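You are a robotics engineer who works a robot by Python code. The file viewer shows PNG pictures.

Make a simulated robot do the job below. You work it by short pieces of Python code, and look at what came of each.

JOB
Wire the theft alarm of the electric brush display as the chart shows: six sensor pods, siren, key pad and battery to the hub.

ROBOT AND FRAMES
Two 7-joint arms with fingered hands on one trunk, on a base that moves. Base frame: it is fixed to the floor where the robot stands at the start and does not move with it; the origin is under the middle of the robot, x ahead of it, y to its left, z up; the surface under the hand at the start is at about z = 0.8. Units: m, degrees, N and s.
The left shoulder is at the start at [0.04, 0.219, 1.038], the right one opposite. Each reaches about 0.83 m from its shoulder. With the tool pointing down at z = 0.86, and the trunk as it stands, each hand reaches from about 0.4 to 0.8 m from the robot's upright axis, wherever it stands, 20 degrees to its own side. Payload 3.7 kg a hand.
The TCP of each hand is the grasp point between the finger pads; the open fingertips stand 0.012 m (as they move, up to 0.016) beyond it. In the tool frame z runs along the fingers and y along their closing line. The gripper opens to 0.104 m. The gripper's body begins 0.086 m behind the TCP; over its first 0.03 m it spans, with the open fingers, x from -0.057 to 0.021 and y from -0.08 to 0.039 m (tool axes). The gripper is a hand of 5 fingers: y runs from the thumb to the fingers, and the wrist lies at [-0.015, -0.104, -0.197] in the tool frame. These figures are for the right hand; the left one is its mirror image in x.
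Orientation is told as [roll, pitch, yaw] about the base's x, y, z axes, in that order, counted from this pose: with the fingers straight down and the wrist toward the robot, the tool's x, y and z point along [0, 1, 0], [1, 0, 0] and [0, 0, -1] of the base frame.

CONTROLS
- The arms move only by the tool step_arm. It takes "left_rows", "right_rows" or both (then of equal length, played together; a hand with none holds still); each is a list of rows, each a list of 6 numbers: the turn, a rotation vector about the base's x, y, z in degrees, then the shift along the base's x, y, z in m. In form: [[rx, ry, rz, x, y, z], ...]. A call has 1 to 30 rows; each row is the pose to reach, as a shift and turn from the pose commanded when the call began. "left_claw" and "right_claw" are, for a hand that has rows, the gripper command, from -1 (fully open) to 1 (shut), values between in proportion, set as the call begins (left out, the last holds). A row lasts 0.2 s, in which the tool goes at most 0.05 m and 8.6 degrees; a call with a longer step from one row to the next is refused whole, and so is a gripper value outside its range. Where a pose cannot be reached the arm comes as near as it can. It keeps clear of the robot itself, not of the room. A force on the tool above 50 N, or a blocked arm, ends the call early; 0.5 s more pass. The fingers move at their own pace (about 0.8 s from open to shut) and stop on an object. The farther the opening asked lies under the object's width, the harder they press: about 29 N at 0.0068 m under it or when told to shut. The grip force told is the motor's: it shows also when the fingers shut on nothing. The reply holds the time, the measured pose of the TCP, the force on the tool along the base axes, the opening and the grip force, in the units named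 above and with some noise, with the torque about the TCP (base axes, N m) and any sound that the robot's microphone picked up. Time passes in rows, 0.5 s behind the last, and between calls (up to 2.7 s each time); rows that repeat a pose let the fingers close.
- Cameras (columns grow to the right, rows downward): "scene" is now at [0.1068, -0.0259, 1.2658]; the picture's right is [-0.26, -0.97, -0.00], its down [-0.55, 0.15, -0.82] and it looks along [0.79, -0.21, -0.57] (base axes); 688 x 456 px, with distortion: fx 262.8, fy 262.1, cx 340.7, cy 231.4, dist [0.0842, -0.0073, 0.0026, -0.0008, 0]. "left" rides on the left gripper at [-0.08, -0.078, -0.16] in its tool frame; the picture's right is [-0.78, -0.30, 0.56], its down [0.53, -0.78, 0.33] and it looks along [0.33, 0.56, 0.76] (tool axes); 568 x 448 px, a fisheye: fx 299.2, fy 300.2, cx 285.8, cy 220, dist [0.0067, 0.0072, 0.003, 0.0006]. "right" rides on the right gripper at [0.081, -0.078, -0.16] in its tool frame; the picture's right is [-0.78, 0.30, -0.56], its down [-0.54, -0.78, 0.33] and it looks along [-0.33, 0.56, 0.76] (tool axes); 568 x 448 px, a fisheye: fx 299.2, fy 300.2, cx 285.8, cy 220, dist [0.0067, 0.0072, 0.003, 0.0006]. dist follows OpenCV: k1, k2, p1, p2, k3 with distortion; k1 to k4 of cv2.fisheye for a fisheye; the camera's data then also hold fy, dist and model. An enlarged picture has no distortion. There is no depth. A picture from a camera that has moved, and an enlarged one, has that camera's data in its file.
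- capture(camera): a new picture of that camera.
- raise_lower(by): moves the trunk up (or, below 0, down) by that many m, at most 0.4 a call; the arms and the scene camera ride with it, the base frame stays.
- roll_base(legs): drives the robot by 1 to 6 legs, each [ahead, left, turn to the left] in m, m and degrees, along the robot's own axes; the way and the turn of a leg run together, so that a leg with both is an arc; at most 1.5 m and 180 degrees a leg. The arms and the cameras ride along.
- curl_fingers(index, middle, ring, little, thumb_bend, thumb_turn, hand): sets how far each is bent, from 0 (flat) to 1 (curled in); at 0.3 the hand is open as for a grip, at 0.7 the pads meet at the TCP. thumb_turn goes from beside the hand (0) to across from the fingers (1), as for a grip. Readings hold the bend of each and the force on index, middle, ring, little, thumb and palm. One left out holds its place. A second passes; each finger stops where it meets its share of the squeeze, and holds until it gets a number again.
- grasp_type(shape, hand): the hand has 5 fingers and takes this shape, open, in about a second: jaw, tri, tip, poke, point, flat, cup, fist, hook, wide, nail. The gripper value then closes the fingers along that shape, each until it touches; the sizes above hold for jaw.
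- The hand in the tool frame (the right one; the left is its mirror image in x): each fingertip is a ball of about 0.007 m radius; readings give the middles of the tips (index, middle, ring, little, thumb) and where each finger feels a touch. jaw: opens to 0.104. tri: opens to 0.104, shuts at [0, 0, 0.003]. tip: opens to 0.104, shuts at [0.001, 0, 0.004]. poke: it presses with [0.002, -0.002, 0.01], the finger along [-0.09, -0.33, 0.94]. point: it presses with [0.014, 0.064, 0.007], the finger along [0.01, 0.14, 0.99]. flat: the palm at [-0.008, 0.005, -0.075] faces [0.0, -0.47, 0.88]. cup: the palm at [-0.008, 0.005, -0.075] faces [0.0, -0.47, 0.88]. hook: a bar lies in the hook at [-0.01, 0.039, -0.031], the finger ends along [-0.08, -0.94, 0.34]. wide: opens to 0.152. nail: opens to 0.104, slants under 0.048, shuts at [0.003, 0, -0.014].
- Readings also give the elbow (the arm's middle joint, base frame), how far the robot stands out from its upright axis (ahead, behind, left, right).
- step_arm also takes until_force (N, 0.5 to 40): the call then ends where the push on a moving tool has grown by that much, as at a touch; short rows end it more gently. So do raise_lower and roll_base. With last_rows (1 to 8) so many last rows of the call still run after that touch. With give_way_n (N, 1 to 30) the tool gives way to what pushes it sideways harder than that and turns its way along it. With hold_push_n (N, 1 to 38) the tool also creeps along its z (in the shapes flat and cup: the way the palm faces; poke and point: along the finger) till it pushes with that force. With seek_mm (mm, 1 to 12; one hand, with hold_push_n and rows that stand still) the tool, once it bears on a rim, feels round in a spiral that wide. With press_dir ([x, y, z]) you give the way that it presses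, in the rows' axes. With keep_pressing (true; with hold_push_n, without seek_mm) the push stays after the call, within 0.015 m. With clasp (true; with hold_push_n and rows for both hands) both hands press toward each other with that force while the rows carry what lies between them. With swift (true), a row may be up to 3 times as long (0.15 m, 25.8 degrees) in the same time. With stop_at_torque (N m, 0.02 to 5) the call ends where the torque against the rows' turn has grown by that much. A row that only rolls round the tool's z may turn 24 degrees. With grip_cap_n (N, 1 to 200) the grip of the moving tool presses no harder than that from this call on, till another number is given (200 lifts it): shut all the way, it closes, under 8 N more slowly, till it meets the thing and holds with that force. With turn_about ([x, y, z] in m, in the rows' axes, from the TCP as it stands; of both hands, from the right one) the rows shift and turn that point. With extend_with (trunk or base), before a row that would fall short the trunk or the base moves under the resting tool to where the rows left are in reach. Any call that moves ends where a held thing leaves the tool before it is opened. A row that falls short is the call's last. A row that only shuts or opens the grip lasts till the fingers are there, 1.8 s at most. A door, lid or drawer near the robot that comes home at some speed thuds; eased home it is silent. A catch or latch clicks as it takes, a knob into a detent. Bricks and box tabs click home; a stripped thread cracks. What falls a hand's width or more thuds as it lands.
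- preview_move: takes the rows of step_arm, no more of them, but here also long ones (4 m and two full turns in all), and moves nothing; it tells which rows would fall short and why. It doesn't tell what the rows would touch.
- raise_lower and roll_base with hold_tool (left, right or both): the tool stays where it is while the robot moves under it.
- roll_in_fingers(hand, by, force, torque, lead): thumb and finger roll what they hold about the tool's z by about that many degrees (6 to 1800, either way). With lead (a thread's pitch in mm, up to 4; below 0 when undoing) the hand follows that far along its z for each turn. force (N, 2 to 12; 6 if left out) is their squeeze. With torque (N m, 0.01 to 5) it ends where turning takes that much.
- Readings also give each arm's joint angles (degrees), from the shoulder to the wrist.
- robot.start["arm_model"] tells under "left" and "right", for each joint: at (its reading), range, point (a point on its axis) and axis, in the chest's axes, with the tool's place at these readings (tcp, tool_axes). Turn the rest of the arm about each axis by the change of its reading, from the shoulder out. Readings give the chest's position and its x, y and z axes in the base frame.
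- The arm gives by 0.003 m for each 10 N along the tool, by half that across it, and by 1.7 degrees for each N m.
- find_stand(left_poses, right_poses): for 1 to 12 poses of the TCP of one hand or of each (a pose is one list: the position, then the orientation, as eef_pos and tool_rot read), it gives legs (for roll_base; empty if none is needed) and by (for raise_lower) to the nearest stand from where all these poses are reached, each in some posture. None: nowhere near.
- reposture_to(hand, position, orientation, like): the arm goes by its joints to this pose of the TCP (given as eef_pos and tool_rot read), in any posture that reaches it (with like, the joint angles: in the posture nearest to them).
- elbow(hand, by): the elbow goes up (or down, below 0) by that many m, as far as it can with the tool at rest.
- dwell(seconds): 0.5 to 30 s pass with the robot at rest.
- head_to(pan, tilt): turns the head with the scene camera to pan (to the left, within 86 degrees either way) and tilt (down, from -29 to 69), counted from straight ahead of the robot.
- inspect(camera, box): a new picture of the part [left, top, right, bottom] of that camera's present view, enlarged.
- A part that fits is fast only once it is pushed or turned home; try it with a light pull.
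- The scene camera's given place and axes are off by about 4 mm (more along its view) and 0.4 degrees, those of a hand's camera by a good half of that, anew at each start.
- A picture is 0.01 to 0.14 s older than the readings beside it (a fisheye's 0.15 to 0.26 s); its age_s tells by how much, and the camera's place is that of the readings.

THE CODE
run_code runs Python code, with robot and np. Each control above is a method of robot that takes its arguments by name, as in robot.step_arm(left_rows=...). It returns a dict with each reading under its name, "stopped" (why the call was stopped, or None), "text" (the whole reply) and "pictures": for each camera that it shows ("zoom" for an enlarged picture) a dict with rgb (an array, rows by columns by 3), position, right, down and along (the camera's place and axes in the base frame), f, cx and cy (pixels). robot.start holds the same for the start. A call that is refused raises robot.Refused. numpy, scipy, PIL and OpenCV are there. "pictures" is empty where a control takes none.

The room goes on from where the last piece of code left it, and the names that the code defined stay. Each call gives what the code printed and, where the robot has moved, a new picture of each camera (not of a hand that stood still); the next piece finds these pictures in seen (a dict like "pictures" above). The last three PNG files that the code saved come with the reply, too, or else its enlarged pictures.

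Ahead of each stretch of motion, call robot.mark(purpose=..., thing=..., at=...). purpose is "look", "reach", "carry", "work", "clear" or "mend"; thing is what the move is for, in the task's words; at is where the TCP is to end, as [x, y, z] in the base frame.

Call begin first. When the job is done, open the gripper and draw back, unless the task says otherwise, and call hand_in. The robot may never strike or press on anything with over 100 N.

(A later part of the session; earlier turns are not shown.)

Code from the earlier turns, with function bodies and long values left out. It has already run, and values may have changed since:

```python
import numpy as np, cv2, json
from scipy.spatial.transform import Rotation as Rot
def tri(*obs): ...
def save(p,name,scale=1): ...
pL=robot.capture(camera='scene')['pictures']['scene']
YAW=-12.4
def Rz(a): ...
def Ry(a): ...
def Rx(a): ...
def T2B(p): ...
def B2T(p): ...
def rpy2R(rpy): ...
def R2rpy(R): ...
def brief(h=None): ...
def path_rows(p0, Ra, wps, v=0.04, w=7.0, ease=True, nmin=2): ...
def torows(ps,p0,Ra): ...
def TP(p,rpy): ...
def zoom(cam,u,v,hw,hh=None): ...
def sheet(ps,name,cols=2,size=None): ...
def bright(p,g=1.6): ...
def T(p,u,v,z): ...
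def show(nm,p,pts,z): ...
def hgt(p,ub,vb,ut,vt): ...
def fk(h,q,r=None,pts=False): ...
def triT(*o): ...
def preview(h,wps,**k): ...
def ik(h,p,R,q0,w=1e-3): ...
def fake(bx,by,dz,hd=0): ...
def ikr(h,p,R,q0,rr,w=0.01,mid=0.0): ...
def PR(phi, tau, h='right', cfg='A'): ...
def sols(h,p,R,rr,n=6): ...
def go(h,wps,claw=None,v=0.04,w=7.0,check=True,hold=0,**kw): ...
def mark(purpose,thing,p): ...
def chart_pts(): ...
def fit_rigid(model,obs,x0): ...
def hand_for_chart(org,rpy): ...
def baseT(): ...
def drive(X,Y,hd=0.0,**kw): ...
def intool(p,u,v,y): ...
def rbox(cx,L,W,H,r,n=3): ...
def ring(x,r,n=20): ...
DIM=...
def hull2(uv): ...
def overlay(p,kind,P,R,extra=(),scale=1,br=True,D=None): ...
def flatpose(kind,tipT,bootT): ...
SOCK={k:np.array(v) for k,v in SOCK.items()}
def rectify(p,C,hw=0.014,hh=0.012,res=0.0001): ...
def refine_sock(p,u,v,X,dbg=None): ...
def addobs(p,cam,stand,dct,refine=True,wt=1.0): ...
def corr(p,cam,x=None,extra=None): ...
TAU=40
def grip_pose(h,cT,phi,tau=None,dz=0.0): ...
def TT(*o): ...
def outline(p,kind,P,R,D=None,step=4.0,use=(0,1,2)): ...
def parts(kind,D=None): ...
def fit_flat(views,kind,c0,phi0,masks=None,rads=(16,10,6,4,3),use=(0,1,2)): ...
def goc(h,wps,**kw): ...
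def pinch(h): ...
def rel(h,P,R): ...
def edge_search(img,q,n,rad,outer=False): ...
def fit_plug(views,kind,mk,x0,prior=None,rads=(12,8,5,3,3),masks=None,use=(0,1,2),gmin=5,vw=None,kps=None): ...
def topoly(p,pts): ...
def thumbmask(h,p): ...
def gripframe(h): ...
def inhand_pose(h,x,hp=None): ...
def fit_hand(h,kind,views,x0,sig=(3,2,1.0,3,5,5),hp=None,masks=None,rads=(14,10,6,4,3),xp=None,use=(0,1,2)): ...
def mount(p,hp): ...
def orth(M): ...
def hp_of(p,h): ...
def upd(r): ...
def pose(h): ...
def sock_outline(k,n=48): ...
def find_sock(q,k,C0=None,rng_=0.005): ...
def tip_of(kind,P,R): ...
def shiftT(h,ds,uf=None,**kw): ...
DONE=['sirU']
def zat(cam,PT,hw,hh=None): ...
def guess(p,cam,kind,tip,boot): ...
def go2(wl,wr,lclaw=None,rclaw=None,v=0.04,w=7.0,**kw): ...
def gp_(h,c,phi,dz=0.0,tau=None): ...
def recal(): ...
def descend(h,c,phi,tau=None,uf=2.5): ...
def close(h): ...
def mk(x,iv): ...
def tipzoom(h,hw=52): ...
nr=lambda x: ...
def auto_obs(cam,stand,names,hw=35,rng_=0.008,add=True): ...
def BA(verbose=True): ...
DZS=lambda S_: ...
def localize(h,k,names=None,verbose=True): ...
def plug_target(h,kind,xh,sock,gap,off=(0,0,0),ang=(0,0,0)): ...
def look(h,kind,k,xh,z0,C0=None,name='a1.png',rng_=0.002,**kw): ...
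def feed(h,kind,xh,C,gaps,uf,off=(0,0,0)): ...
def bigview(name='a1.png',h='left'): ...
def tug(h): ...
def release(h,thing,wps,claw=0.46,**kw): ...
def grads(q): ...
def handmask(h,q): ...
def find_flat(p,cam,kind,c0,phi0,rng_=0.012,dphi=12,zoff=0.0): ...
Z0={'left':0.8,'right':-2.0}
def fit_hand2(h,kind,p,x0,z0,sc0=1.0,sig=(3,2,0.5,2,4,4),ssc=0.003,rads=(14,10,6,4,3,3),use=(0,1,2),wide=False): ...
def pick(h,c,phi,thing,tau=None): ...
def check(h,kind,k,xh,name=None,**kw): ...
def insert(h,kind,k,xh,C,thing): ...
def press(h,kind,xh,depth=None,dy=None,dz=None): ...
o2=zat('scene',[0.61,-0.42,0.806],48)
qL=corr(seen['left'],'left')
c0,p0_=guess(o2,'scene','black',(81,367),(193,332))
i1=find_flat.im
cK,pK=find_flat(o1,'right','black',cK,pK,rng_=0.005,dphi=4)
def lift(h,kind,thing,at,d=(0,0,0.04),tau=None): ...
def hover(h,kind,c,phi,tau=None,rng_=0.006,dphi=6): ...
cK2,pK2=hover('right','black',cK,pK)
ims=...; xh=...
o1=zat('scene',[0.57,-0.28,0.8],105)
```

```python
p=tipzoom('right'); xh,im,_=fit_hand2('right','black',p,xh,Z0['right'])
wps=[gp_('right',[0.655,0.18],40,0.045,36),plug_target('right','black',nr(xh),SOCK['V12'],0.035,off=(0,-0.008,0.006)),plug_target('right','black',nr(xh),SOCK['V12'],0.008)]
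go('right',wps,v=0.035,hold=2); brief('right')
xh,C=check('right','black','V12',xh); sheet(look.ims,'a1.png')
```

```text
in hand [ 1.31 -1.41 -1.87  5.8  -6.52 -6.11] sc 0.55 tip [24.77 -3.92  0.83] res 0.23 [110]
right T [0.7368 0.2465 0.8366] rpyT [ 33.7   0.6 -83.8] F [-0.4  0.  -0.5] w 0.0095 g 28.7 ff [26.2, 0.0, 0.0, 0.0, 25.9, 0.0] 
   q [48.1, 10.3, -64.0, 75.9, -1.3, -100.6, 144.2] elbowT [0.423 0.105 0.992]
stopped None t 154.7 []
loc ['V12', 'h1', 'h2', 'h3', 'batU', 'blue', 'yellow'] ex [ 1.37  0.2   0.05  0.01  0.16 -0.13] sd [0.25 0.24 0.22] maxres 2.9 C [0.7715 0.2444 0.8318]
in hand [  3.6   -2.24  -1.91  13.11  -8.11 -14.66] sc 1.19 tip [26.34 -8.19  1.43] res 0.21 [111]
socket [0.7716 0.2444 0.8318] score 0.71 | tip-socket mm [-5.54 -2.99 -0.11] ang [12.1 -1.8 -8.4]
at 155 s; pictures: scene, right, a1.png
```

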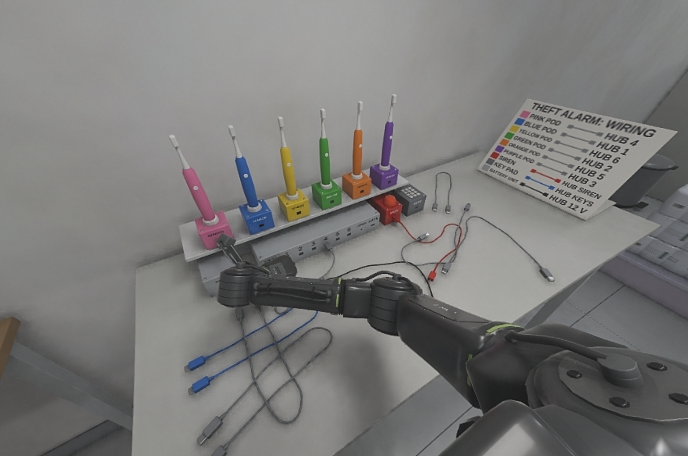

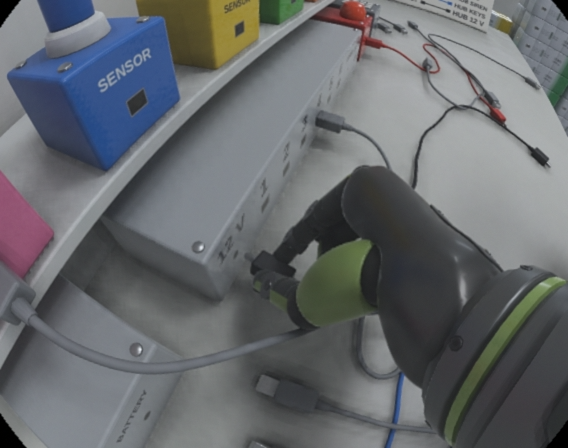

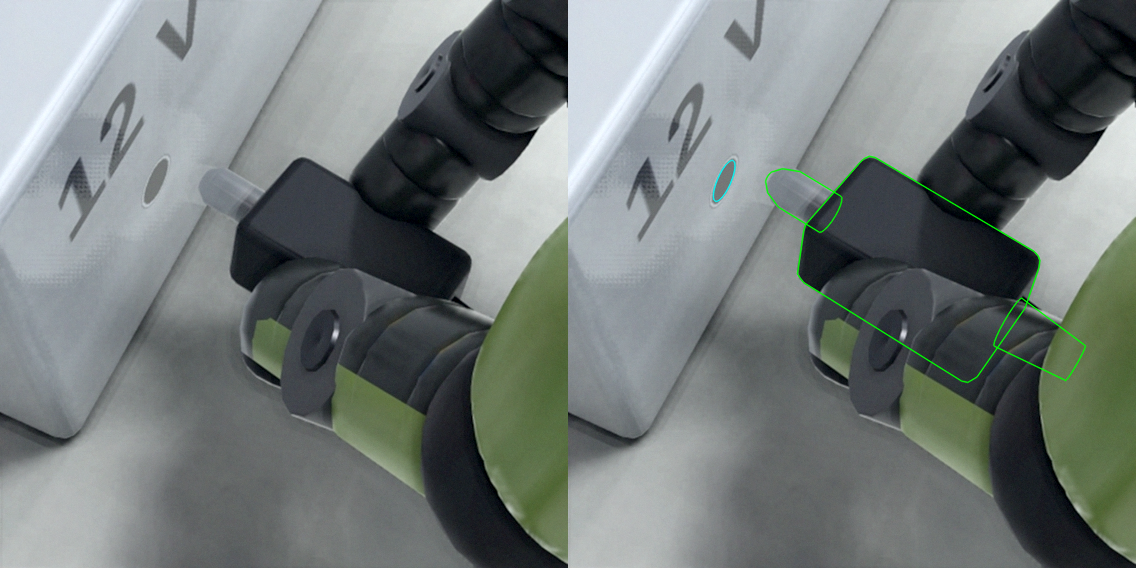

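```python
xh,C=check('right','black','V12',xh)
mark('work','black lead into hub 12 V',plug_target('right','black',xh,C,-0.01)[0])
def nr2(x):
    x=np.array(x); x[3]=0; return x
go('right',[plug_target('right','black',nr2(xh),C,0.004)],v=0.007,w=4,hold=2,grip_cap_n=13); brief('right')
xh,C=check('right','black','V12',xh); ims=list(look.ims)
ok=False
if fit_hand2.res<0.45 and np.abs(look.err[1:]).max()<4:
    xh2,C=insert('right','black','V12',xh,C,'black lead into hub 12 V'); ims+=insert.ims
sheet(ims,'a1.png')
```

```text
loc ['V12', 'h1', 'h2', 'h3', 'batU', 'blue', 'yellow'] ex [ 1.44 -0.42  0.47  0.14  0.22 -0.08] sd [0.26 0.2  0.18] maxres 1.5 C [0.7715 0.2445 0.8317]
in hand [  3.6   -2.26  -1.94  13.02  -8.1  -14.63] sc 1.21 tip [26.35 -8.19  1.4 ] res 0.18 [111]
socket [0.7716 0.2444 0.8317] score 0.69 | tip-socket mm [-5.58 -2.94  0.01] ang [12.  -1.8 -8.4]
right T [0.7385 0.245  0.8381] rpyT [ 32.    2.1 -75.8] F [-0.8 -0.3  0.1] w 0.0087 g 12.8 ff [13.8, 0.0, 0.1, 0.0, 13.8, 0.0] 
   q [48.5, 15.2, -64.7, 81.2, 3.0, -95.9, 138.7] elbowT [0.42  0.076 1.   ]
stopped None t 157.1 []
loc ['h1', 'h2', 'h3', 'batU', 'blue', 'yellow'] ex [0.74 0.63 0.86 0.03 0.03 0.  ] sd [0.24 0.25 0.19] maxres 0.4 C [0.7716 0.2438 0.8309]
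in hand [  2.43  -1.22  -2.09  10.12  -2.21 -16.91] sc -0.04 tip [25.14 -8.12 -1.17] res 0.24 [28]
socket [0.7717 0.2438 0.8309] score 0.63 | tip-socket mm [-5.29  0.24 -1.22] ang [ 9.9  6.  -2.6]
right T [0.7477 0.2434 0.8368] rpyT [ 37.9   0.6 -72.9] F [-3.2 -0.3  0.3] w 0.0087 g 13.0 ff [13.6, 0.1, 0.0, 0.0, 14.6, 0.1] 
   q [46.8, 17.0, -66.2, 82.4, -2.0, -90.2, 141.4] elbowT [0.411 0.068 0.991]
stopped None t 158.9 []
heard None
loc ['h1', 'h2', 'h3', 'batU', 'blue', 'yellow'] ex [ 0.27  0.93  1.05  0.06  0.17 -0.05] sd [0.26 0.26 0.22] maxres 0.5 C [0.7727 0.2437 0.831 ]
in hand [  2.23  -3.66  -0.42  56.14  31.95 -16.62] sc 0.04 tip [ 21.54  -9.42 -12.98] res 0.41 [76]
socket [0.7728 0.2438 0.831 ] score 0.64 | tip-socket mm [  0.11  -2.32 -11.15] ang [56.2 34.1  0.5]
at 159 s; pictures: scene, right, a1.png
```

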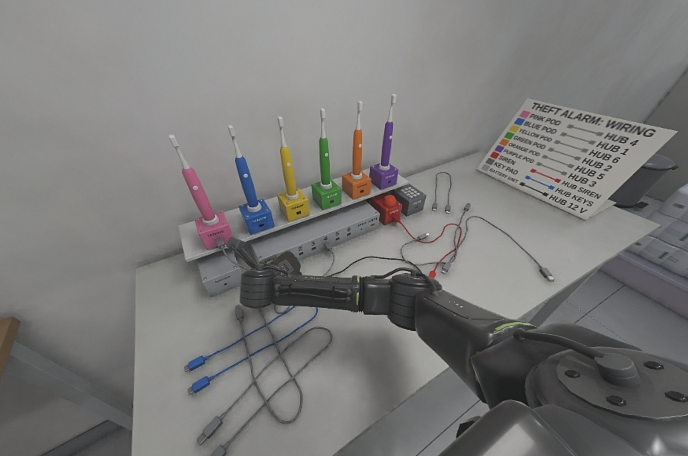

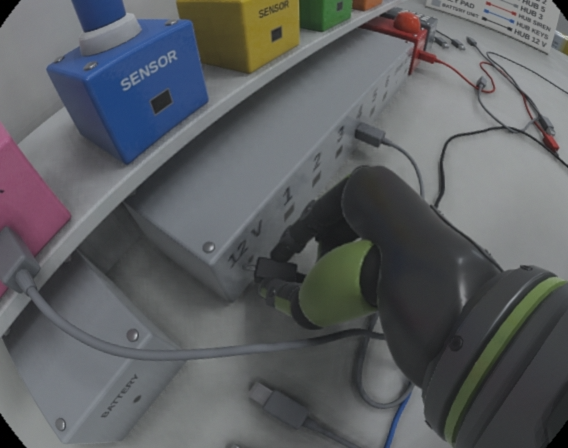

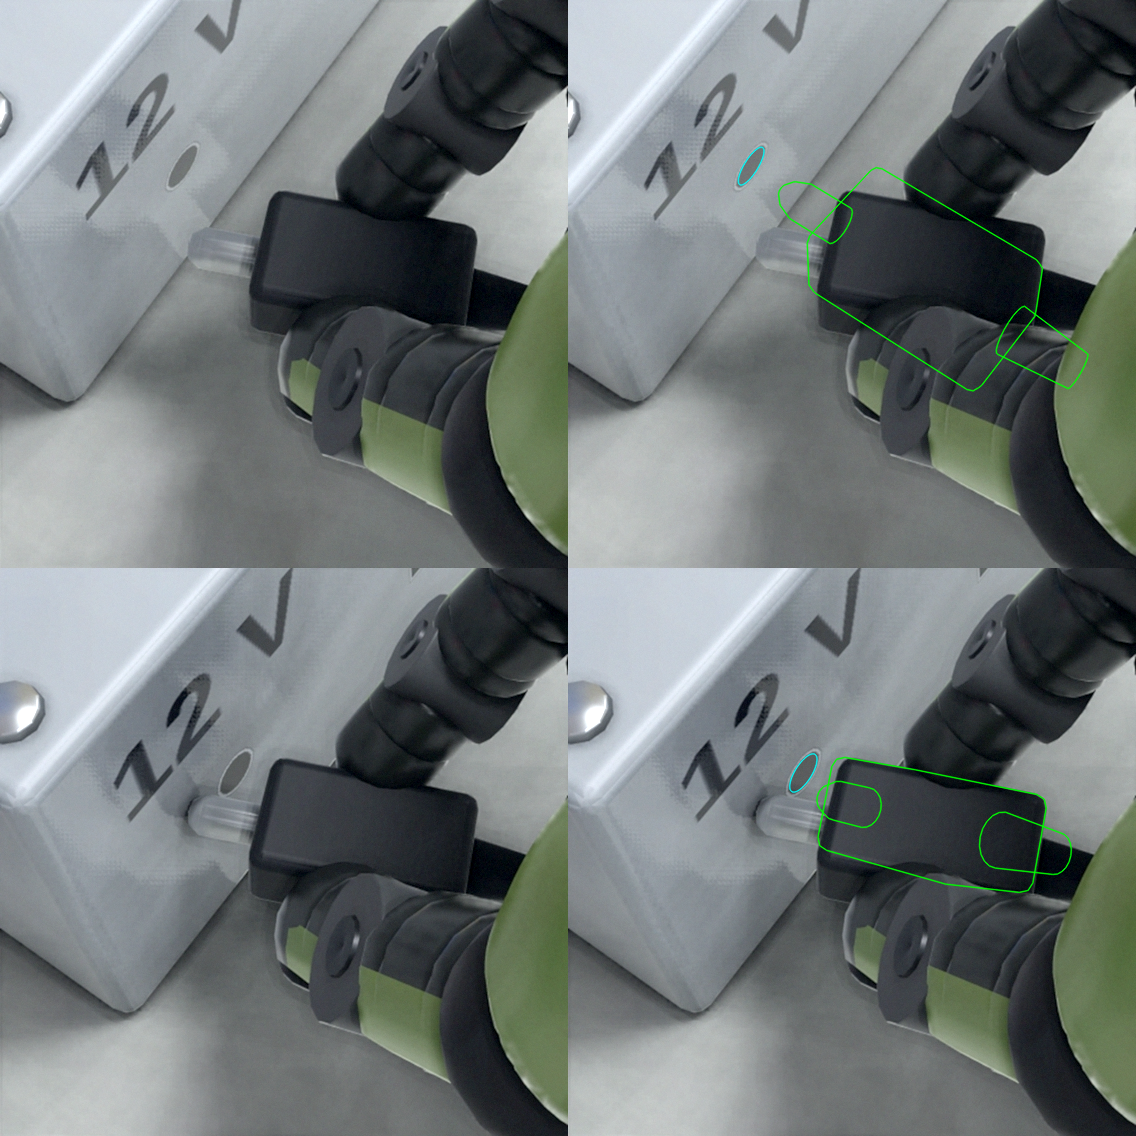

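```python
def fit_hand2(h,kind,p,x0,z0,sc0=1.0,sig=(3,2,0.5,2,4,4),ssc=0.003,rads=(14,10,6,4,3,3),use=(0,1,2)):
    v=corr(p,h); hp=hp_of(p,h); x0=np.array(x0,float); x0[2]=z0; x0[3]*=0.5
    def mk(x,iv):
        P,R=inhand_pose(h,x,hp); return P,R*(1+x[6]/100),None
    best=None; nmin=85 if len(use)==3 else 40
    nom=x0*[0,0,1,0,1,0]
    starts=[x0,x0+[1.5,0,0,0,0,0],x0+[-1.5,0,0,0,0,0],x0+[0,1.5,0,0,0,0],x0+[0,-1.5,0,0,0,0],nom]+[nom+[dx,dy,0,0,0,dyaw] for dyaw in (0,7,-7,14,-14) for dx in (0,3,-3) for dy in (0,2,-2)]
    for xp in starts:
        x,e,n=fit_plug([v],kind,mk,np.r_[xp,(sc0-1)*100],prior=lambda x:np.r_[(x[:6]-xp)/np.array(sig),(x[6]/100+1-sc0)/ssc],rads=rads,masks=[thumbmask(h,v)],use=use)
        bad=abs(x[2]-z0)>2.5 or abs(x[6])>2 or n[0]<nmin or abs(x[3])>20 or abs(x[4]-x0[4])>15
        q_=(e+0.1)/max(n[0],1)**2+(1 if bad else 0)
        if best is None or q_<best[0]: best=(q_,x,e,n)
        if e<0.3 and not bad: break
    q_,x,e,n=best; xf=x[:6]
    D=DIM[kind]; tip=xf[:3]+Rot.from_euler('xyz',xf[3:6],degrees=True).as_matrix()[:,0]*(D['L']/2+D['tl'])*1e3
    print('in hand',xf.round(2),'sc',x[6].round(2),'tip',tip.round(2),'res',round(e,2),n,'BAD' if q_>=1 else '')
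    fit_hand2.res=e if q_<1 else 9; P,R,_=mk(x,0)
    return xf,overlay(v,kind,P,R),(P,orth(R),None)
xh,C=check('right','black','V12',[2,-1,-2,0,-7,5]); ims=list(look.ims)
if fit_hand2.res<0.4:
    p0,Ra=pose('right'); tg=plug_target('right','black',nr(xh),C,0.004)
    mark('mend','black lead into hub 12 V',tg[0])
    go('right',[(p0+T2B([-0.007,0,0]),Ra),tg],v=0.007,w=5,hold=2); brief('right')
    xh,C=check('right','black','V12',xh); ims+=look.ims
sheet(ims,'a1.png')
```

```text
loc ['h1', 'h2', 'h3', 'batU', 'blue', 'yellow'] ex [ 0.27  0.93  1.05  0.06  0.17 -0.05] sd [0.26 0.26 0.22] maxres 0.5 C [0.7727 0.2437 0.831 ]
in hand [ 1.3  -1.31 -1.85 -3.39 -8.97  7.64] sc 0.1 tip [24.55  1.81  1.85] res 0.32 [123] 
socket [0.7728 0.2438 0.831 ] score 0.61 | tip-socket mm [0.24 9.32 3.69] ang [-2.5 -7.  24.6]
right T [0.7428 0.2459 0.8372] rpyT [ 31.   -1.6 -97.7] F [ 0.1 -0.5 -0.3] w 0.0083 g 13.0 ff [14.1, 0.1, 0.0, 0.0, 13.9, 0.0] 
   q [52.1, 0.7, -61.5, 59.2, -1.6, -106.7, 149.4] elbowT [0.439 0.155 1.009]
stopped None t 161.0 []
loc ['h1', 'h2', 'h3', 'blue', 'yellow'] ex [ 0.46 -0.49  0.97  0.1   0.15  0.29] sd [0.37 0.26 0.26] maxres 0.8 C [0.7717 0.2447 0.831 ]
in hand [  1.67  -1.11  -1.8   -2.23 -10.12   6.98] sc 0.16 tip [24.88  1.73  2.38] res 0.25 [117] 
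socket [0.7719 0.2447 0.831 ] score 0.39 | tip-socket mm [-2.12 -0.8   1.21] ang [-2.7 -1.  -0.8]
at 161 s; pictures: scene, right, a1.png
```

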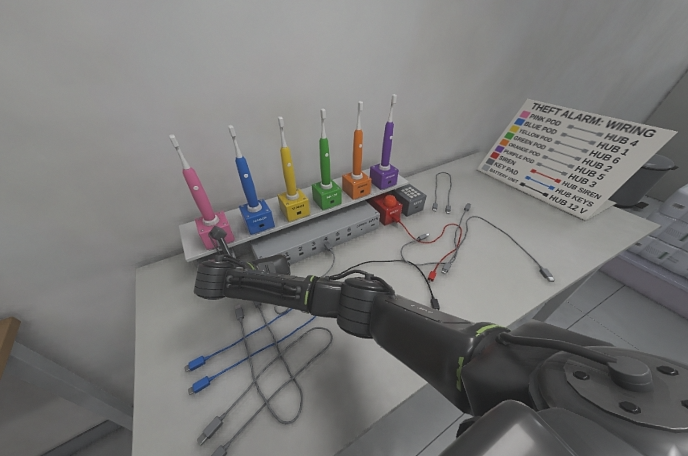

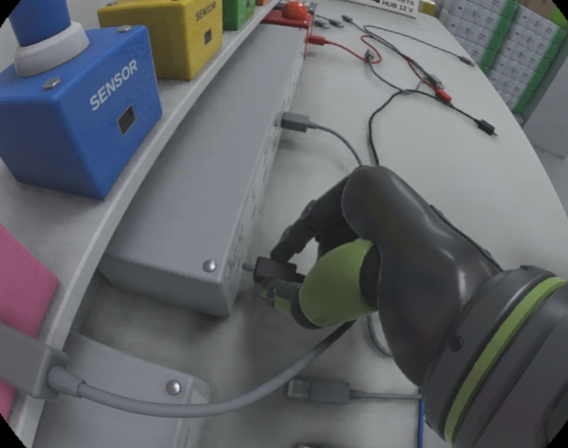

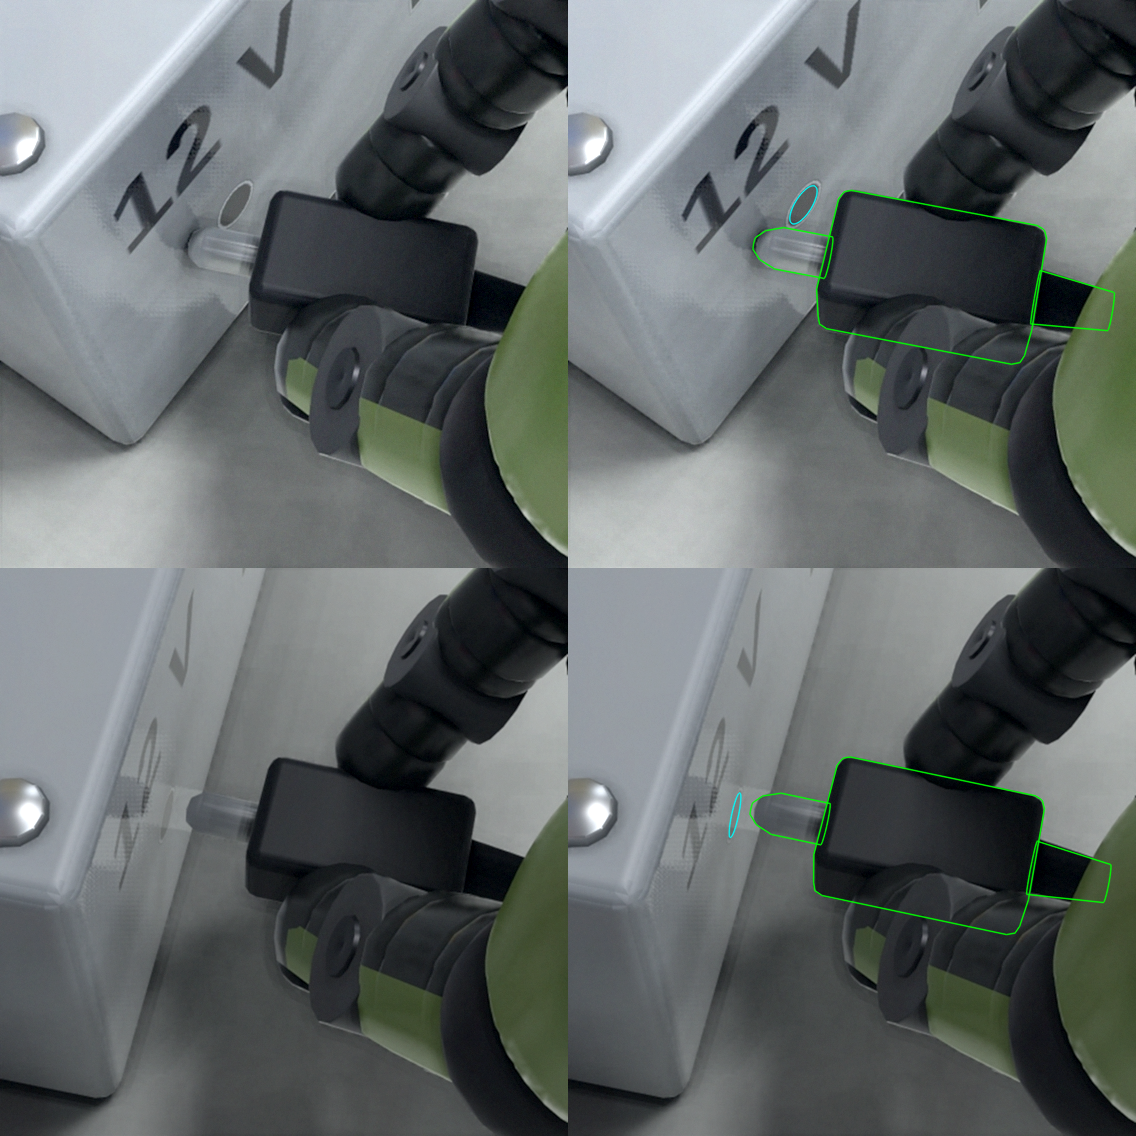

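```python
def finish(h,kind,k,xh,C,thing):
    xh2,C=insert(h,kind,k,xh,C,thing); ims=list(insert.ims); ok=False
    if fit_hand2.res<0.6 and look.err[0]>2.3:
        if press(h,kind,xh2): ok=tug(h); ims+=[bright(tug.p)]
        else: ims+=[bright(press.p)]
    print('OK',ok); finish.ims=ims; finish.xh=xh2
    if ok: DONE.append(k)
    return ok
def press(h,kind,xh,depth=None,dy=None,dz=None,cap=20):
    tl=DIM[kind]['tl']; depth=look.err[0]/1e3 if depth is None else depth
    if dy is None: dy=np.clip(-(look.err[1]/1e3-0.027*np.radians(look.ang[2])),-0.0018,0.0018)*0.8
    if dz is None: dz=np.clip(-(look.err[2]/1e3+0.027*np.radians(look.ang[1])),-0.0018,0.0018)*0.6
    tot=tl-depth+0.0057; xs=list(np.arange(0.0015,tot-0.001,0.002))+[tot]
    print('press',round(tot,4),round(dy,4),round(dz,4))
    r=shiftT(h,[[x_,dy,dz] for x_ in xs],uf=14,grip_cap_n=cap); press.p=tipzoom(h)
    return 'snap' in str(r.get('heard'))
ok=finish('right','black','V12',xh,C,'black lead into hub 12 V'); sheet(finish.ims,'a1.png')
```

```text
right T [0.749  0.2461 0.8365] rpyT [ 30.   -1.2 -97. ] F [-3.9 -1.1  1.7] w 0.0083 g 13.1 ff [14.4, 0.0, 0.0, 0.0, 13.7, 0.0] 
   q [53.0, 0.1, -61.0, 56.9, -0.9, -104.9, 147.7] elbowT [0.443 0.159 1.012]
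stopped None t 162.5 []
heard None
loc ['blue', 'yellow'] ex [ 0.43 -0.73  0.15 -0.   -0.01  0.03] sd [0.51 0.45 0.57] maxres 0.1 C [0.7715 0.2452 0.8316]
in hand [  0.88  -1.26  -1.83  -3.19 -11.38   9.05] sc -0.02 tip [23.87  2.41  2.85] res 0.18 [71] 
socket [0.7712 0.2451 0.8316] score 0.1 | tip-socket mm [3.91 0.07 0.09] ang [-2.8 -1.3  1.9]
press 0.0117 0.0007 0.0003
right T [0.7563 0.2452 0.8397] rpyT [ 29.7  -1.3 -97.1] F [-12.7  -2.1   2.3] w 0.0076 g 20.0 ff [19.4, 0.1, 0.1, 0.0, 19.0, 0.1] 
   q [54.3, -1.2, -60.6, 53.2, -0.7, -103.3, 147.0] elbowT [0.444 0.165 1.021]
stopped None t 164.0 []
OK False
at 164 s; pictures: scene, right, a1.png
```

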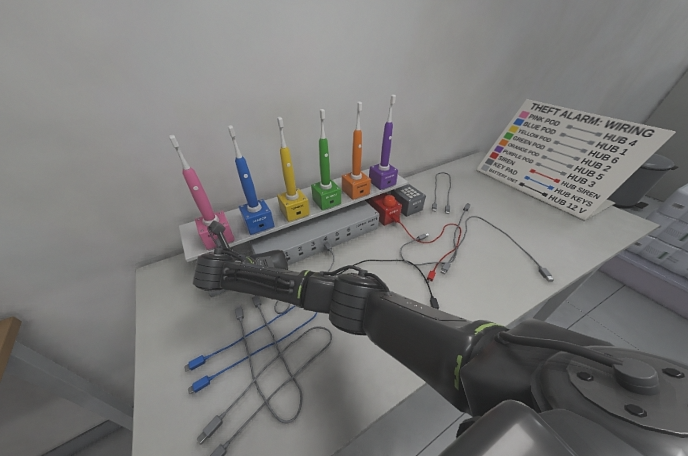

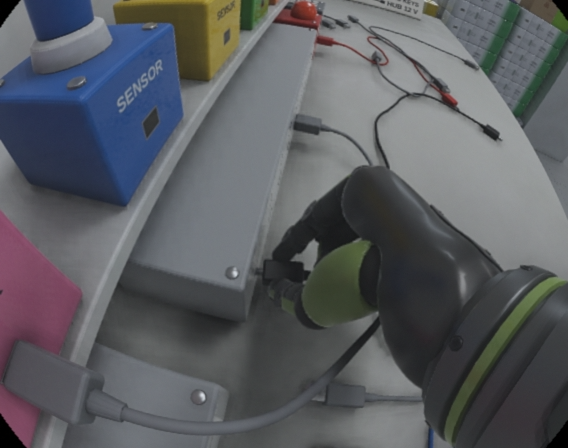

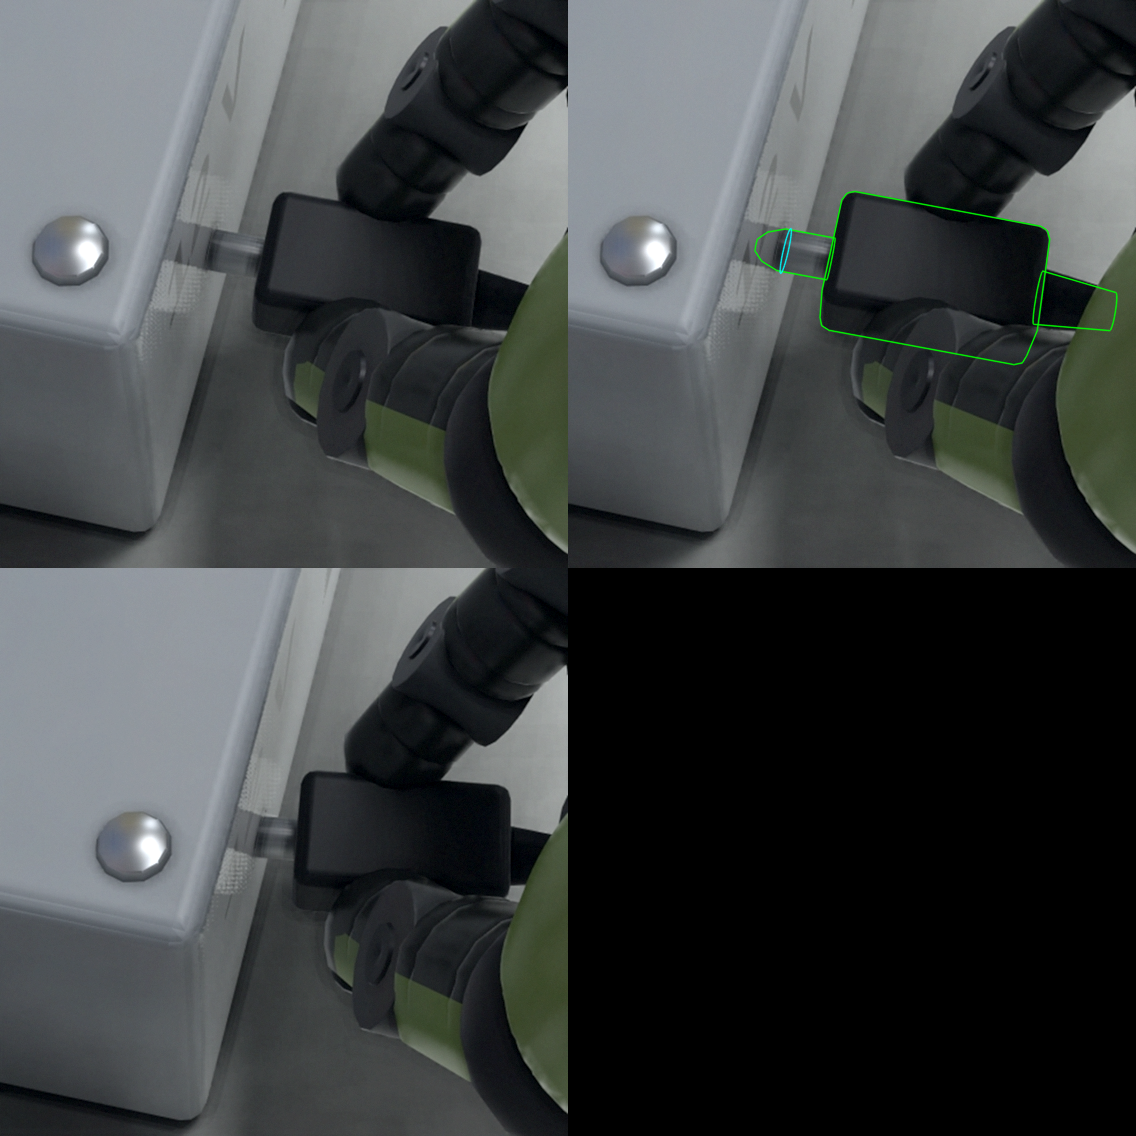

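```python
r=upd(robot.dwell(seconds=0.5)); brief('right'); print(r['right_mean force'],r['right_fingertips'],r['right_touch'],r.get('heard'))
xh2,C2=look('right','black','V12',finish.xh+[-4,0,0,0,0,8],-1.9,C0=localize('right','V12'),rng_=0.0001,name=None,use=(0,2))
o=zat('left',SOCK['V12']-[0.02,0,0],24)
sheet(look.ims+[bright(o)],'a1.png')
```

```text
right T [0.7565 0.2452 0.8398] rpyT [ 29.7  -1.3 -97.1] F [-13.1  -2.4   2.3] w 0.0076 g 19.9 ff [19.6, 0.0, 0.0, 0.1, 19.2, 0.0] 
   q [54.3, -1.2, -60.5, 53.2, -0.7, -103.3, 147.0] elbowT [0.444 0.165 1.021]
stopped None t 164.5 []
[-12.92, 1.01, 1.74] [[0.0011, 0.0151, 0.0052], [-0.0083, -0.0021, -0.0593], [-0.0259, -0.004, -0.0661], [-0.0366, -0.0044, -0.0711], [-0.0061, -0.0094, 0.002]] [[0.0002, 0.0098, 0.0048], None, None, None, [-0.0057, -0.0051, 0.0018]] None
loc ['blue', 'yellow'] ex [ 0.54 -0.44 -0.4   0.06 -0.02 -0.01] sd [0.48 0.46 0.6 ] maxres 0.2 C [0.7715 0.2448 0.8322]
in hand [ -2.53  -2.8   -1.88 -19.96 -11.5   17.41] sc 0.0 tip [19.68  4.16  2.85] res 0.15 [45] 
socket [0.7715 0.2445 0.8322] score 0.15 | tip-socket mm [7.19 2.08 3.31] ang [-18.1  -1.3  10. ]
at 165 s; pictures: scene, a1.png
```

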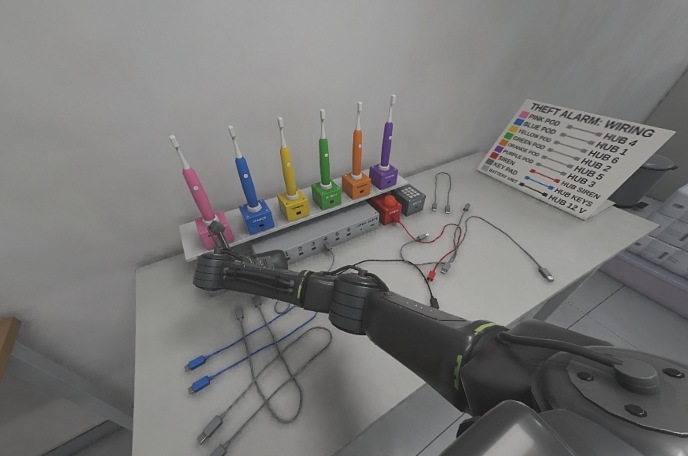

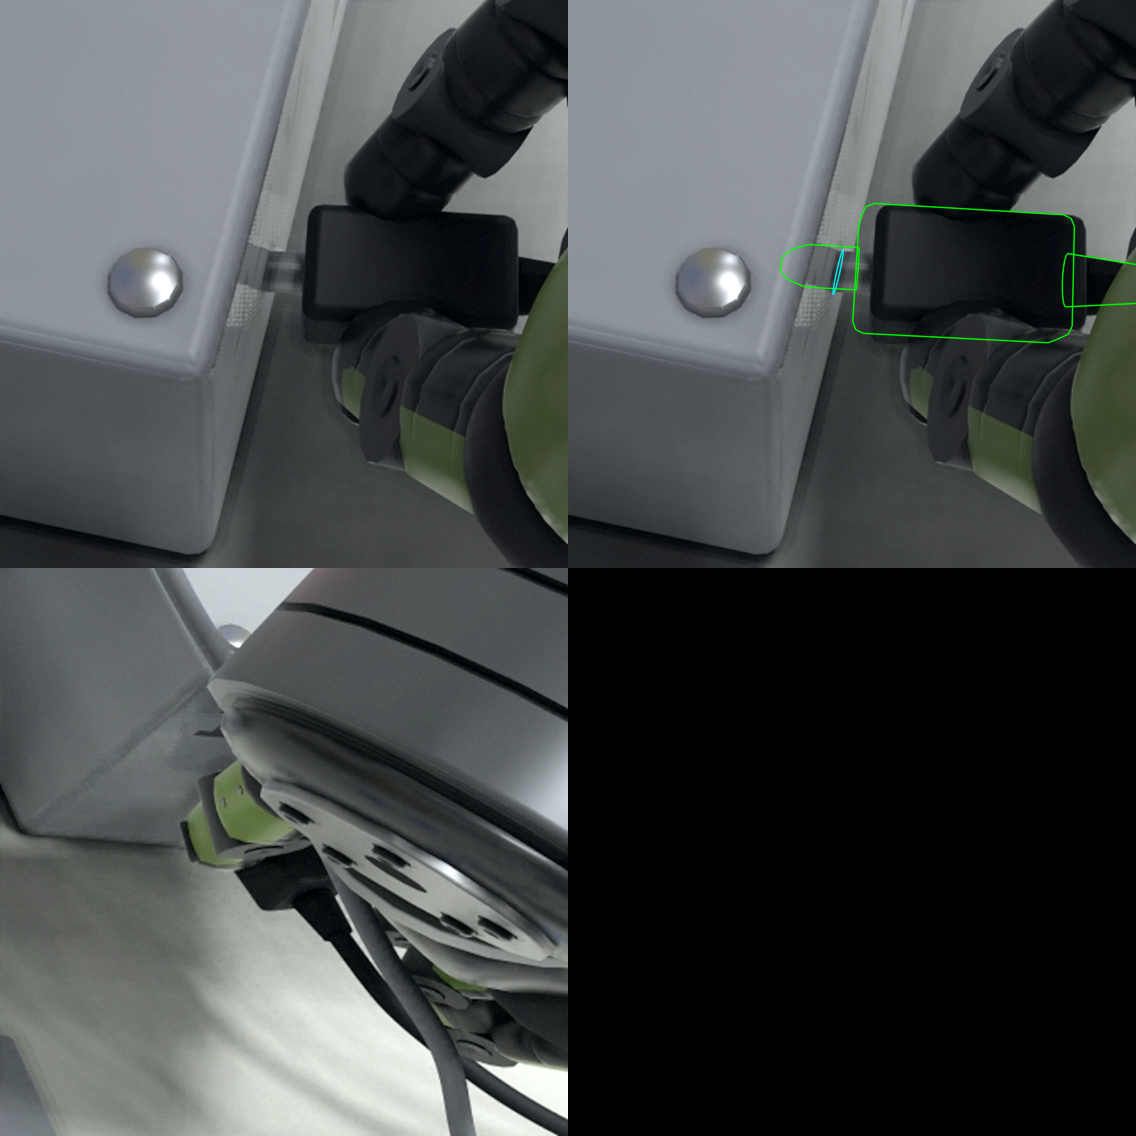

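```python
mark('mend','black lead into hub 12 V',pose('right')[0])
r=shiftT('right',[[-0.003,0,0],[-0.0062,0,0],[-0.0062,0,0],[-0.0062,0,0]],grip_cap_n=14); print(r['right_mean force'],r['right_fingertips'],r['right_touch'])
xh2,C2=look('right','black','V12',[-2,-1.5,0,0,-11,13],-1.9,C0=localize('right','V12'),rng_=0.0001,name=None,use=(0,2))
sheet(look.ims,'a1.png')
```

```text
right T [0.7546 0.2441 0.8368] rpyT [ 29.9  -1.3 -96.9] F [-6.6 -0.2  2.2] w 0.0076 g 14.0 ff [15.0, 0.1, 0.0, 0.0, 14.5, 0.0] 
   q [53.6, -0.5, -60.6, 54.9, -1.0, -103.8, 147.2] elbowT [0.442 0.164 1.018]
stopped None t 165.8 []
[-4.75, 0.16, 1.86] [[0.0021, 0.0134, 0.0055], [-0.0083, -0.0021, -0.0593], [-0.0259, -0.004, -0.0661], [-0.0366, -0.0044, -0.0711], [-0.0052, -0.0105, 0.0018]] [[0.0009, 0.0099, 0.0046], None, None, None, [-0.0032, -0.0047, 0.0028]]
loc ['blue', 'yellow'] ex [ 1.21 -0.17  1.07  0.02 -0.03 -0.03] sd [0.49 0.46 0.6 ] maxres 0.2 C [0.7709 0.2445 0.8307]
in hand [ -2.8   -2.55  -1.94 -14.19  -9.96  13.79] sc -1.1 tip [19.92  3.02  2.16] res 0.16 [64] 
socket [0.7707 0.2442 0.8307] score 0.06 | tip-socket mm [6.07 0.13 1.24] ang [-13.1   0.2   6.7]
at 166 s; pictures: scene, a1.png
```

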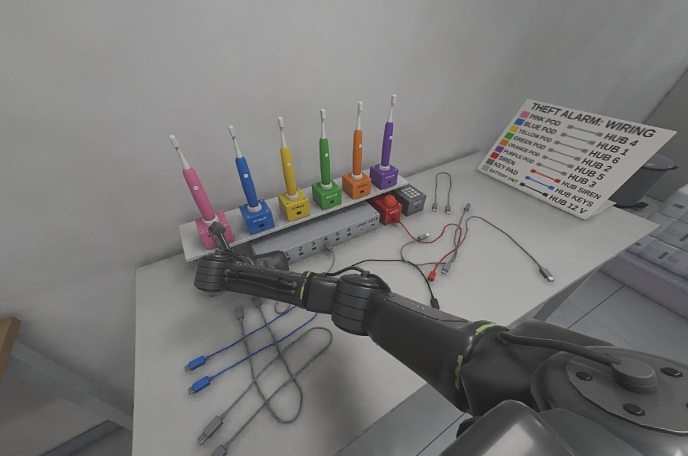

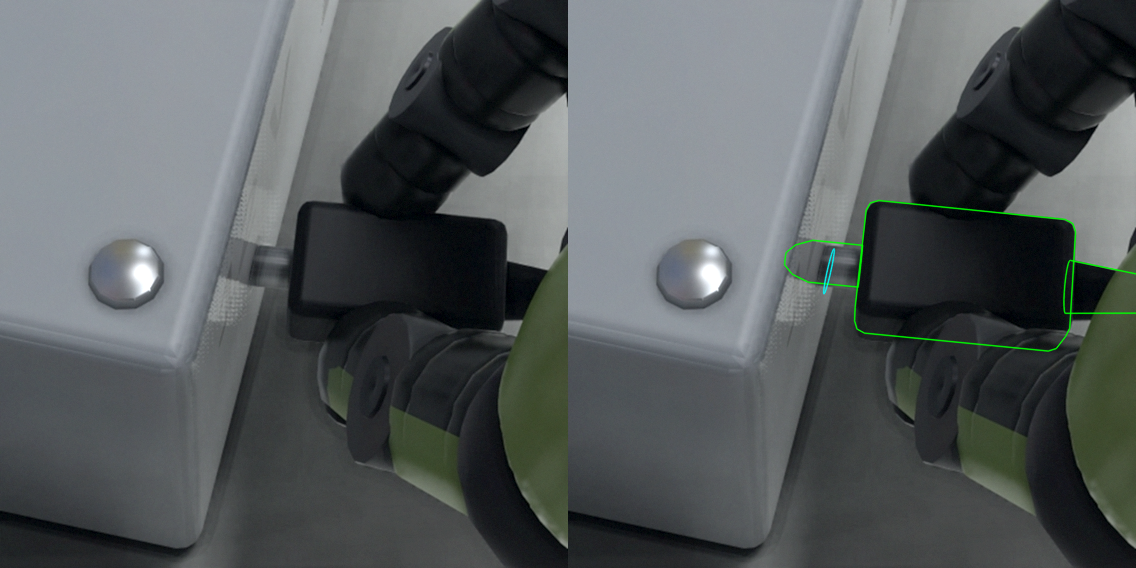

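```python
r=shiftT('right',[[-0.002,0,0]]*2)
p0,Ra=pose('right')
upd(robot.step_arm(right_rows=[[0]*6],right_claw=0.5))
tg=grip_pose('right',[C2[0]-0.0195,C2[1]-0.0005,C2[2]+0.0005],1.0,tau=36)
go('right',[tg],v=0.005,w=4,hold=2); brief('right')
p=tipzoom('right'); v=corr(p,'right'); C3=localize('right','V12')
def fit_free(h,kind,p,P0,ang0=(0,0,0),sig=(3,2,1.5,5,6,6),use=(0,2),rads=(14,10,6,4,3)):
    v=corr(p,h); m=handmask(h,v); xp=np.r_[np.array(P0)*1e3,ang0]
    mk=lambda x,iv:(T2B(x[:3]/1e3),Rz(YAW)@Rot.from_euler('xyz',x[3:],degrees=True).as_matrix(),None)
    msk=lambda q: not(0<=q[0]<m.shape[1] and 0<=q[1]<m.shape[0]) or m[int(q[1]),int(q[0])]==0
    best=None
    for dx,dy in ((0,0),(2,0),(-2,0),(0,2),(0,-2)):
        x,e,n=fit_plug([v],kind,mk,xp+[dx,dy,0,0,0,0],prior=lambda x:(x-xp)/np.array(sig),rads=rads,masks=[msk],use=use)
        if best is None or (e+.1)/n[0]**2<best[0]: best=((e+.1)/n[0]**2,x,e,n)
    _,x,e,n=best; print('free',x.round(2),round(e,2),n); fit_free.im=overlay(v,kind,*mk(x,0)[:2]); return x
x=fit_free('right','black',p,C3-[0.019,0,0.001]); print(C3,pinch('right'))
sheet([bright(p),fit_free.im],'a1.png')
```

```text
right T [0.7535 0.2444 0.8374] rpyT [ 30.1  -1.3 -96.9] F [-0.8 -0.8  0.8] w 0.0076 g 13.8 ff [14.8, 0.1, 0.0, 0.1, 14.1, 0.0] 
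   q [53.4, -0.3, -60.6, 55.8, -1.2, -104.2, 147.3] elbowT [0.441 0.159 1.015]
stopped None t 166.2 []
right T [0.7494 0.244  0.8338] rpyT [ 35.6   0.2 -89. ] F [ 0.7 -0.2 -0.4] w 0.027 g 0.0 ff [0.0, 0.0, 0.1, 0.0, 0.1, 0.1] 
   q [48.7, 6.8, -62.9, 69.1, -4.0, -100.3, 147.8] elbowT [0.423 0.123 0.996]
stopped None t 168.9 []
loc ['h1', 'h2', 'h3', 'blue', 'yellow'] ex [ 0.3  -0.8   1.18  0.13  0.01 -0.05] sd [0.38 0.25 0.26] maxres 0.5 C [0.7719 0.245  0.8308]
free [753.22 242.85 830.26  -4.47  -0.64   5.6 ] 0.18 [137]
[0.7719 0.245  0.8308] [0.7518 0.2441 0.8305]
at 169 s; pictures: scene, right, a1.png
```

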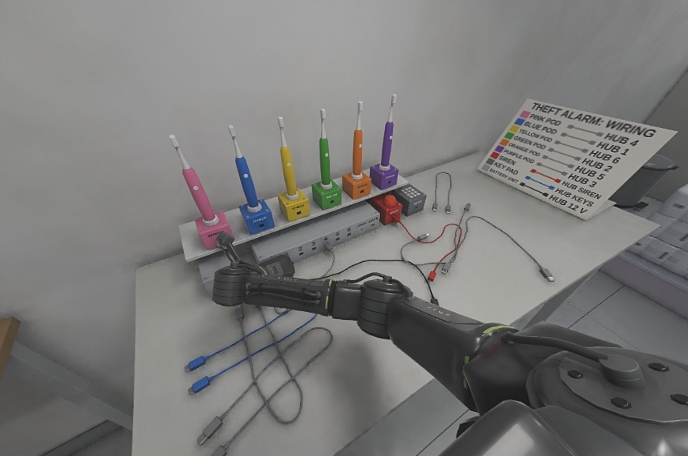

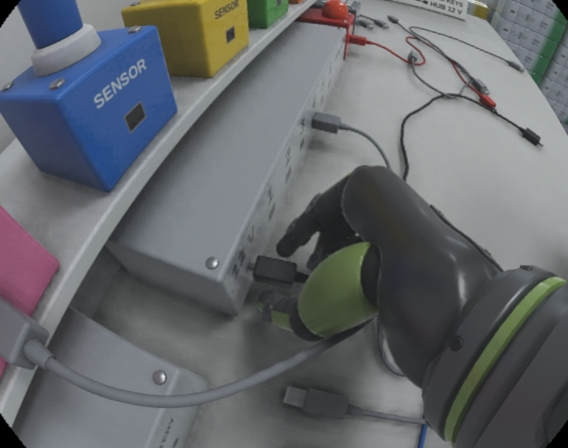

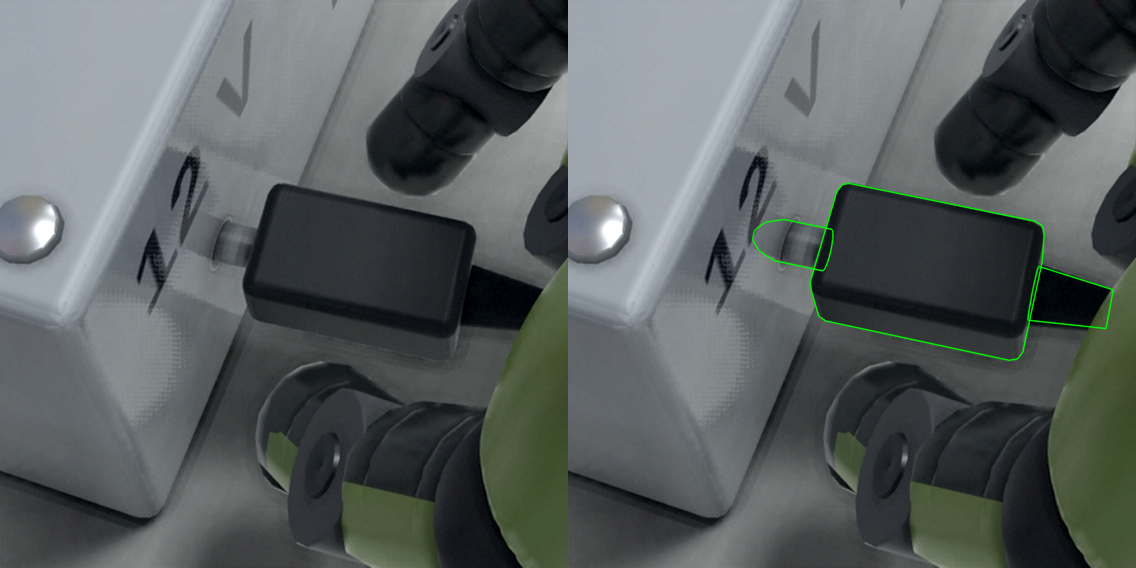

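```python
mark('work','black lead into hub 12 V',pose('right')[0]+T2B([0.005,0,0]))
r=upd(robot.step_arm(right_rows=[[0,0,0]+list(map(float,T2B([0,0.0006,0.0004])))]*2,right_claw=1.0,grip_cap_n=24)); brief('right'); print(r['right_fingertips'])
p1=tipzoom('right')
r=shiftT('right',[[x_/1e3,0,0] for x_ in (1.5,3.5,5.5,7.5,9.5,11,12)],uf=16,grip_cap_n=200); p2=tipzoom('right'); print(r['right_fingertips'])
ims=[bright(p1),bright(p2)]; ok=False
if 'snap' in str(r.get('heard')): ok=tug('right'); ims.append(bright(tug.p))
print(ok); sheet(ims,'a1.png')
```

```text
right T [0.7493 0.2434 0.8338] rpyT [ 35.6   0.2 -89.1] F [-0.4 -2.8  0.4] w 0.009 g 24.5 ff [23.9, 0.1, 0.0, 0.0, 22.1, 0.0] 
   q [48.7, 6.8, -62.9, 69.1, -4.0, -100.4, 147.8] elbowT [0.423 0.123 0.996]
stopped None t 170.6 []
[[0.0008, 0.0111, 0.0043], [-0.0085, -0.0024, -0.0531], [-0.024, -0.0072, -0.0613], [-0.0361, -0.0068, -0.0668], [0.0001, -0.0133, 0.0026]]
right T [0.7518 0.2437 0.8327] rpyT [ 35.2   0.1 -89.5] F [-8.4 -2.4  2.1] w 0.009 g 29.0 ff [28.4, 0.0, 0.1, 0.1, 26.4, 0.1] 
   q [49.9, 6.2, -63.9, 67.0, -2.6, -100.0, 148.2] elbowT [0.431 0.125 0.998]
stopped stopped in row 7 (right hand): the force on the tool changed by as much as was asked; the commanded pose now lies on the row's line, as far along as the tool got t 172.8 []
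[[0.0008, 0.0111, 0.0043], [-0.0077, -0.0025, -0.0593], [-0.0243, -0.005, -0.066], [-0.0376, -0.0059, -0.0697], [-0.0009, -0.0119, 0.0005]]
False
at 173 s; pictures: scene, right, a1.png
```

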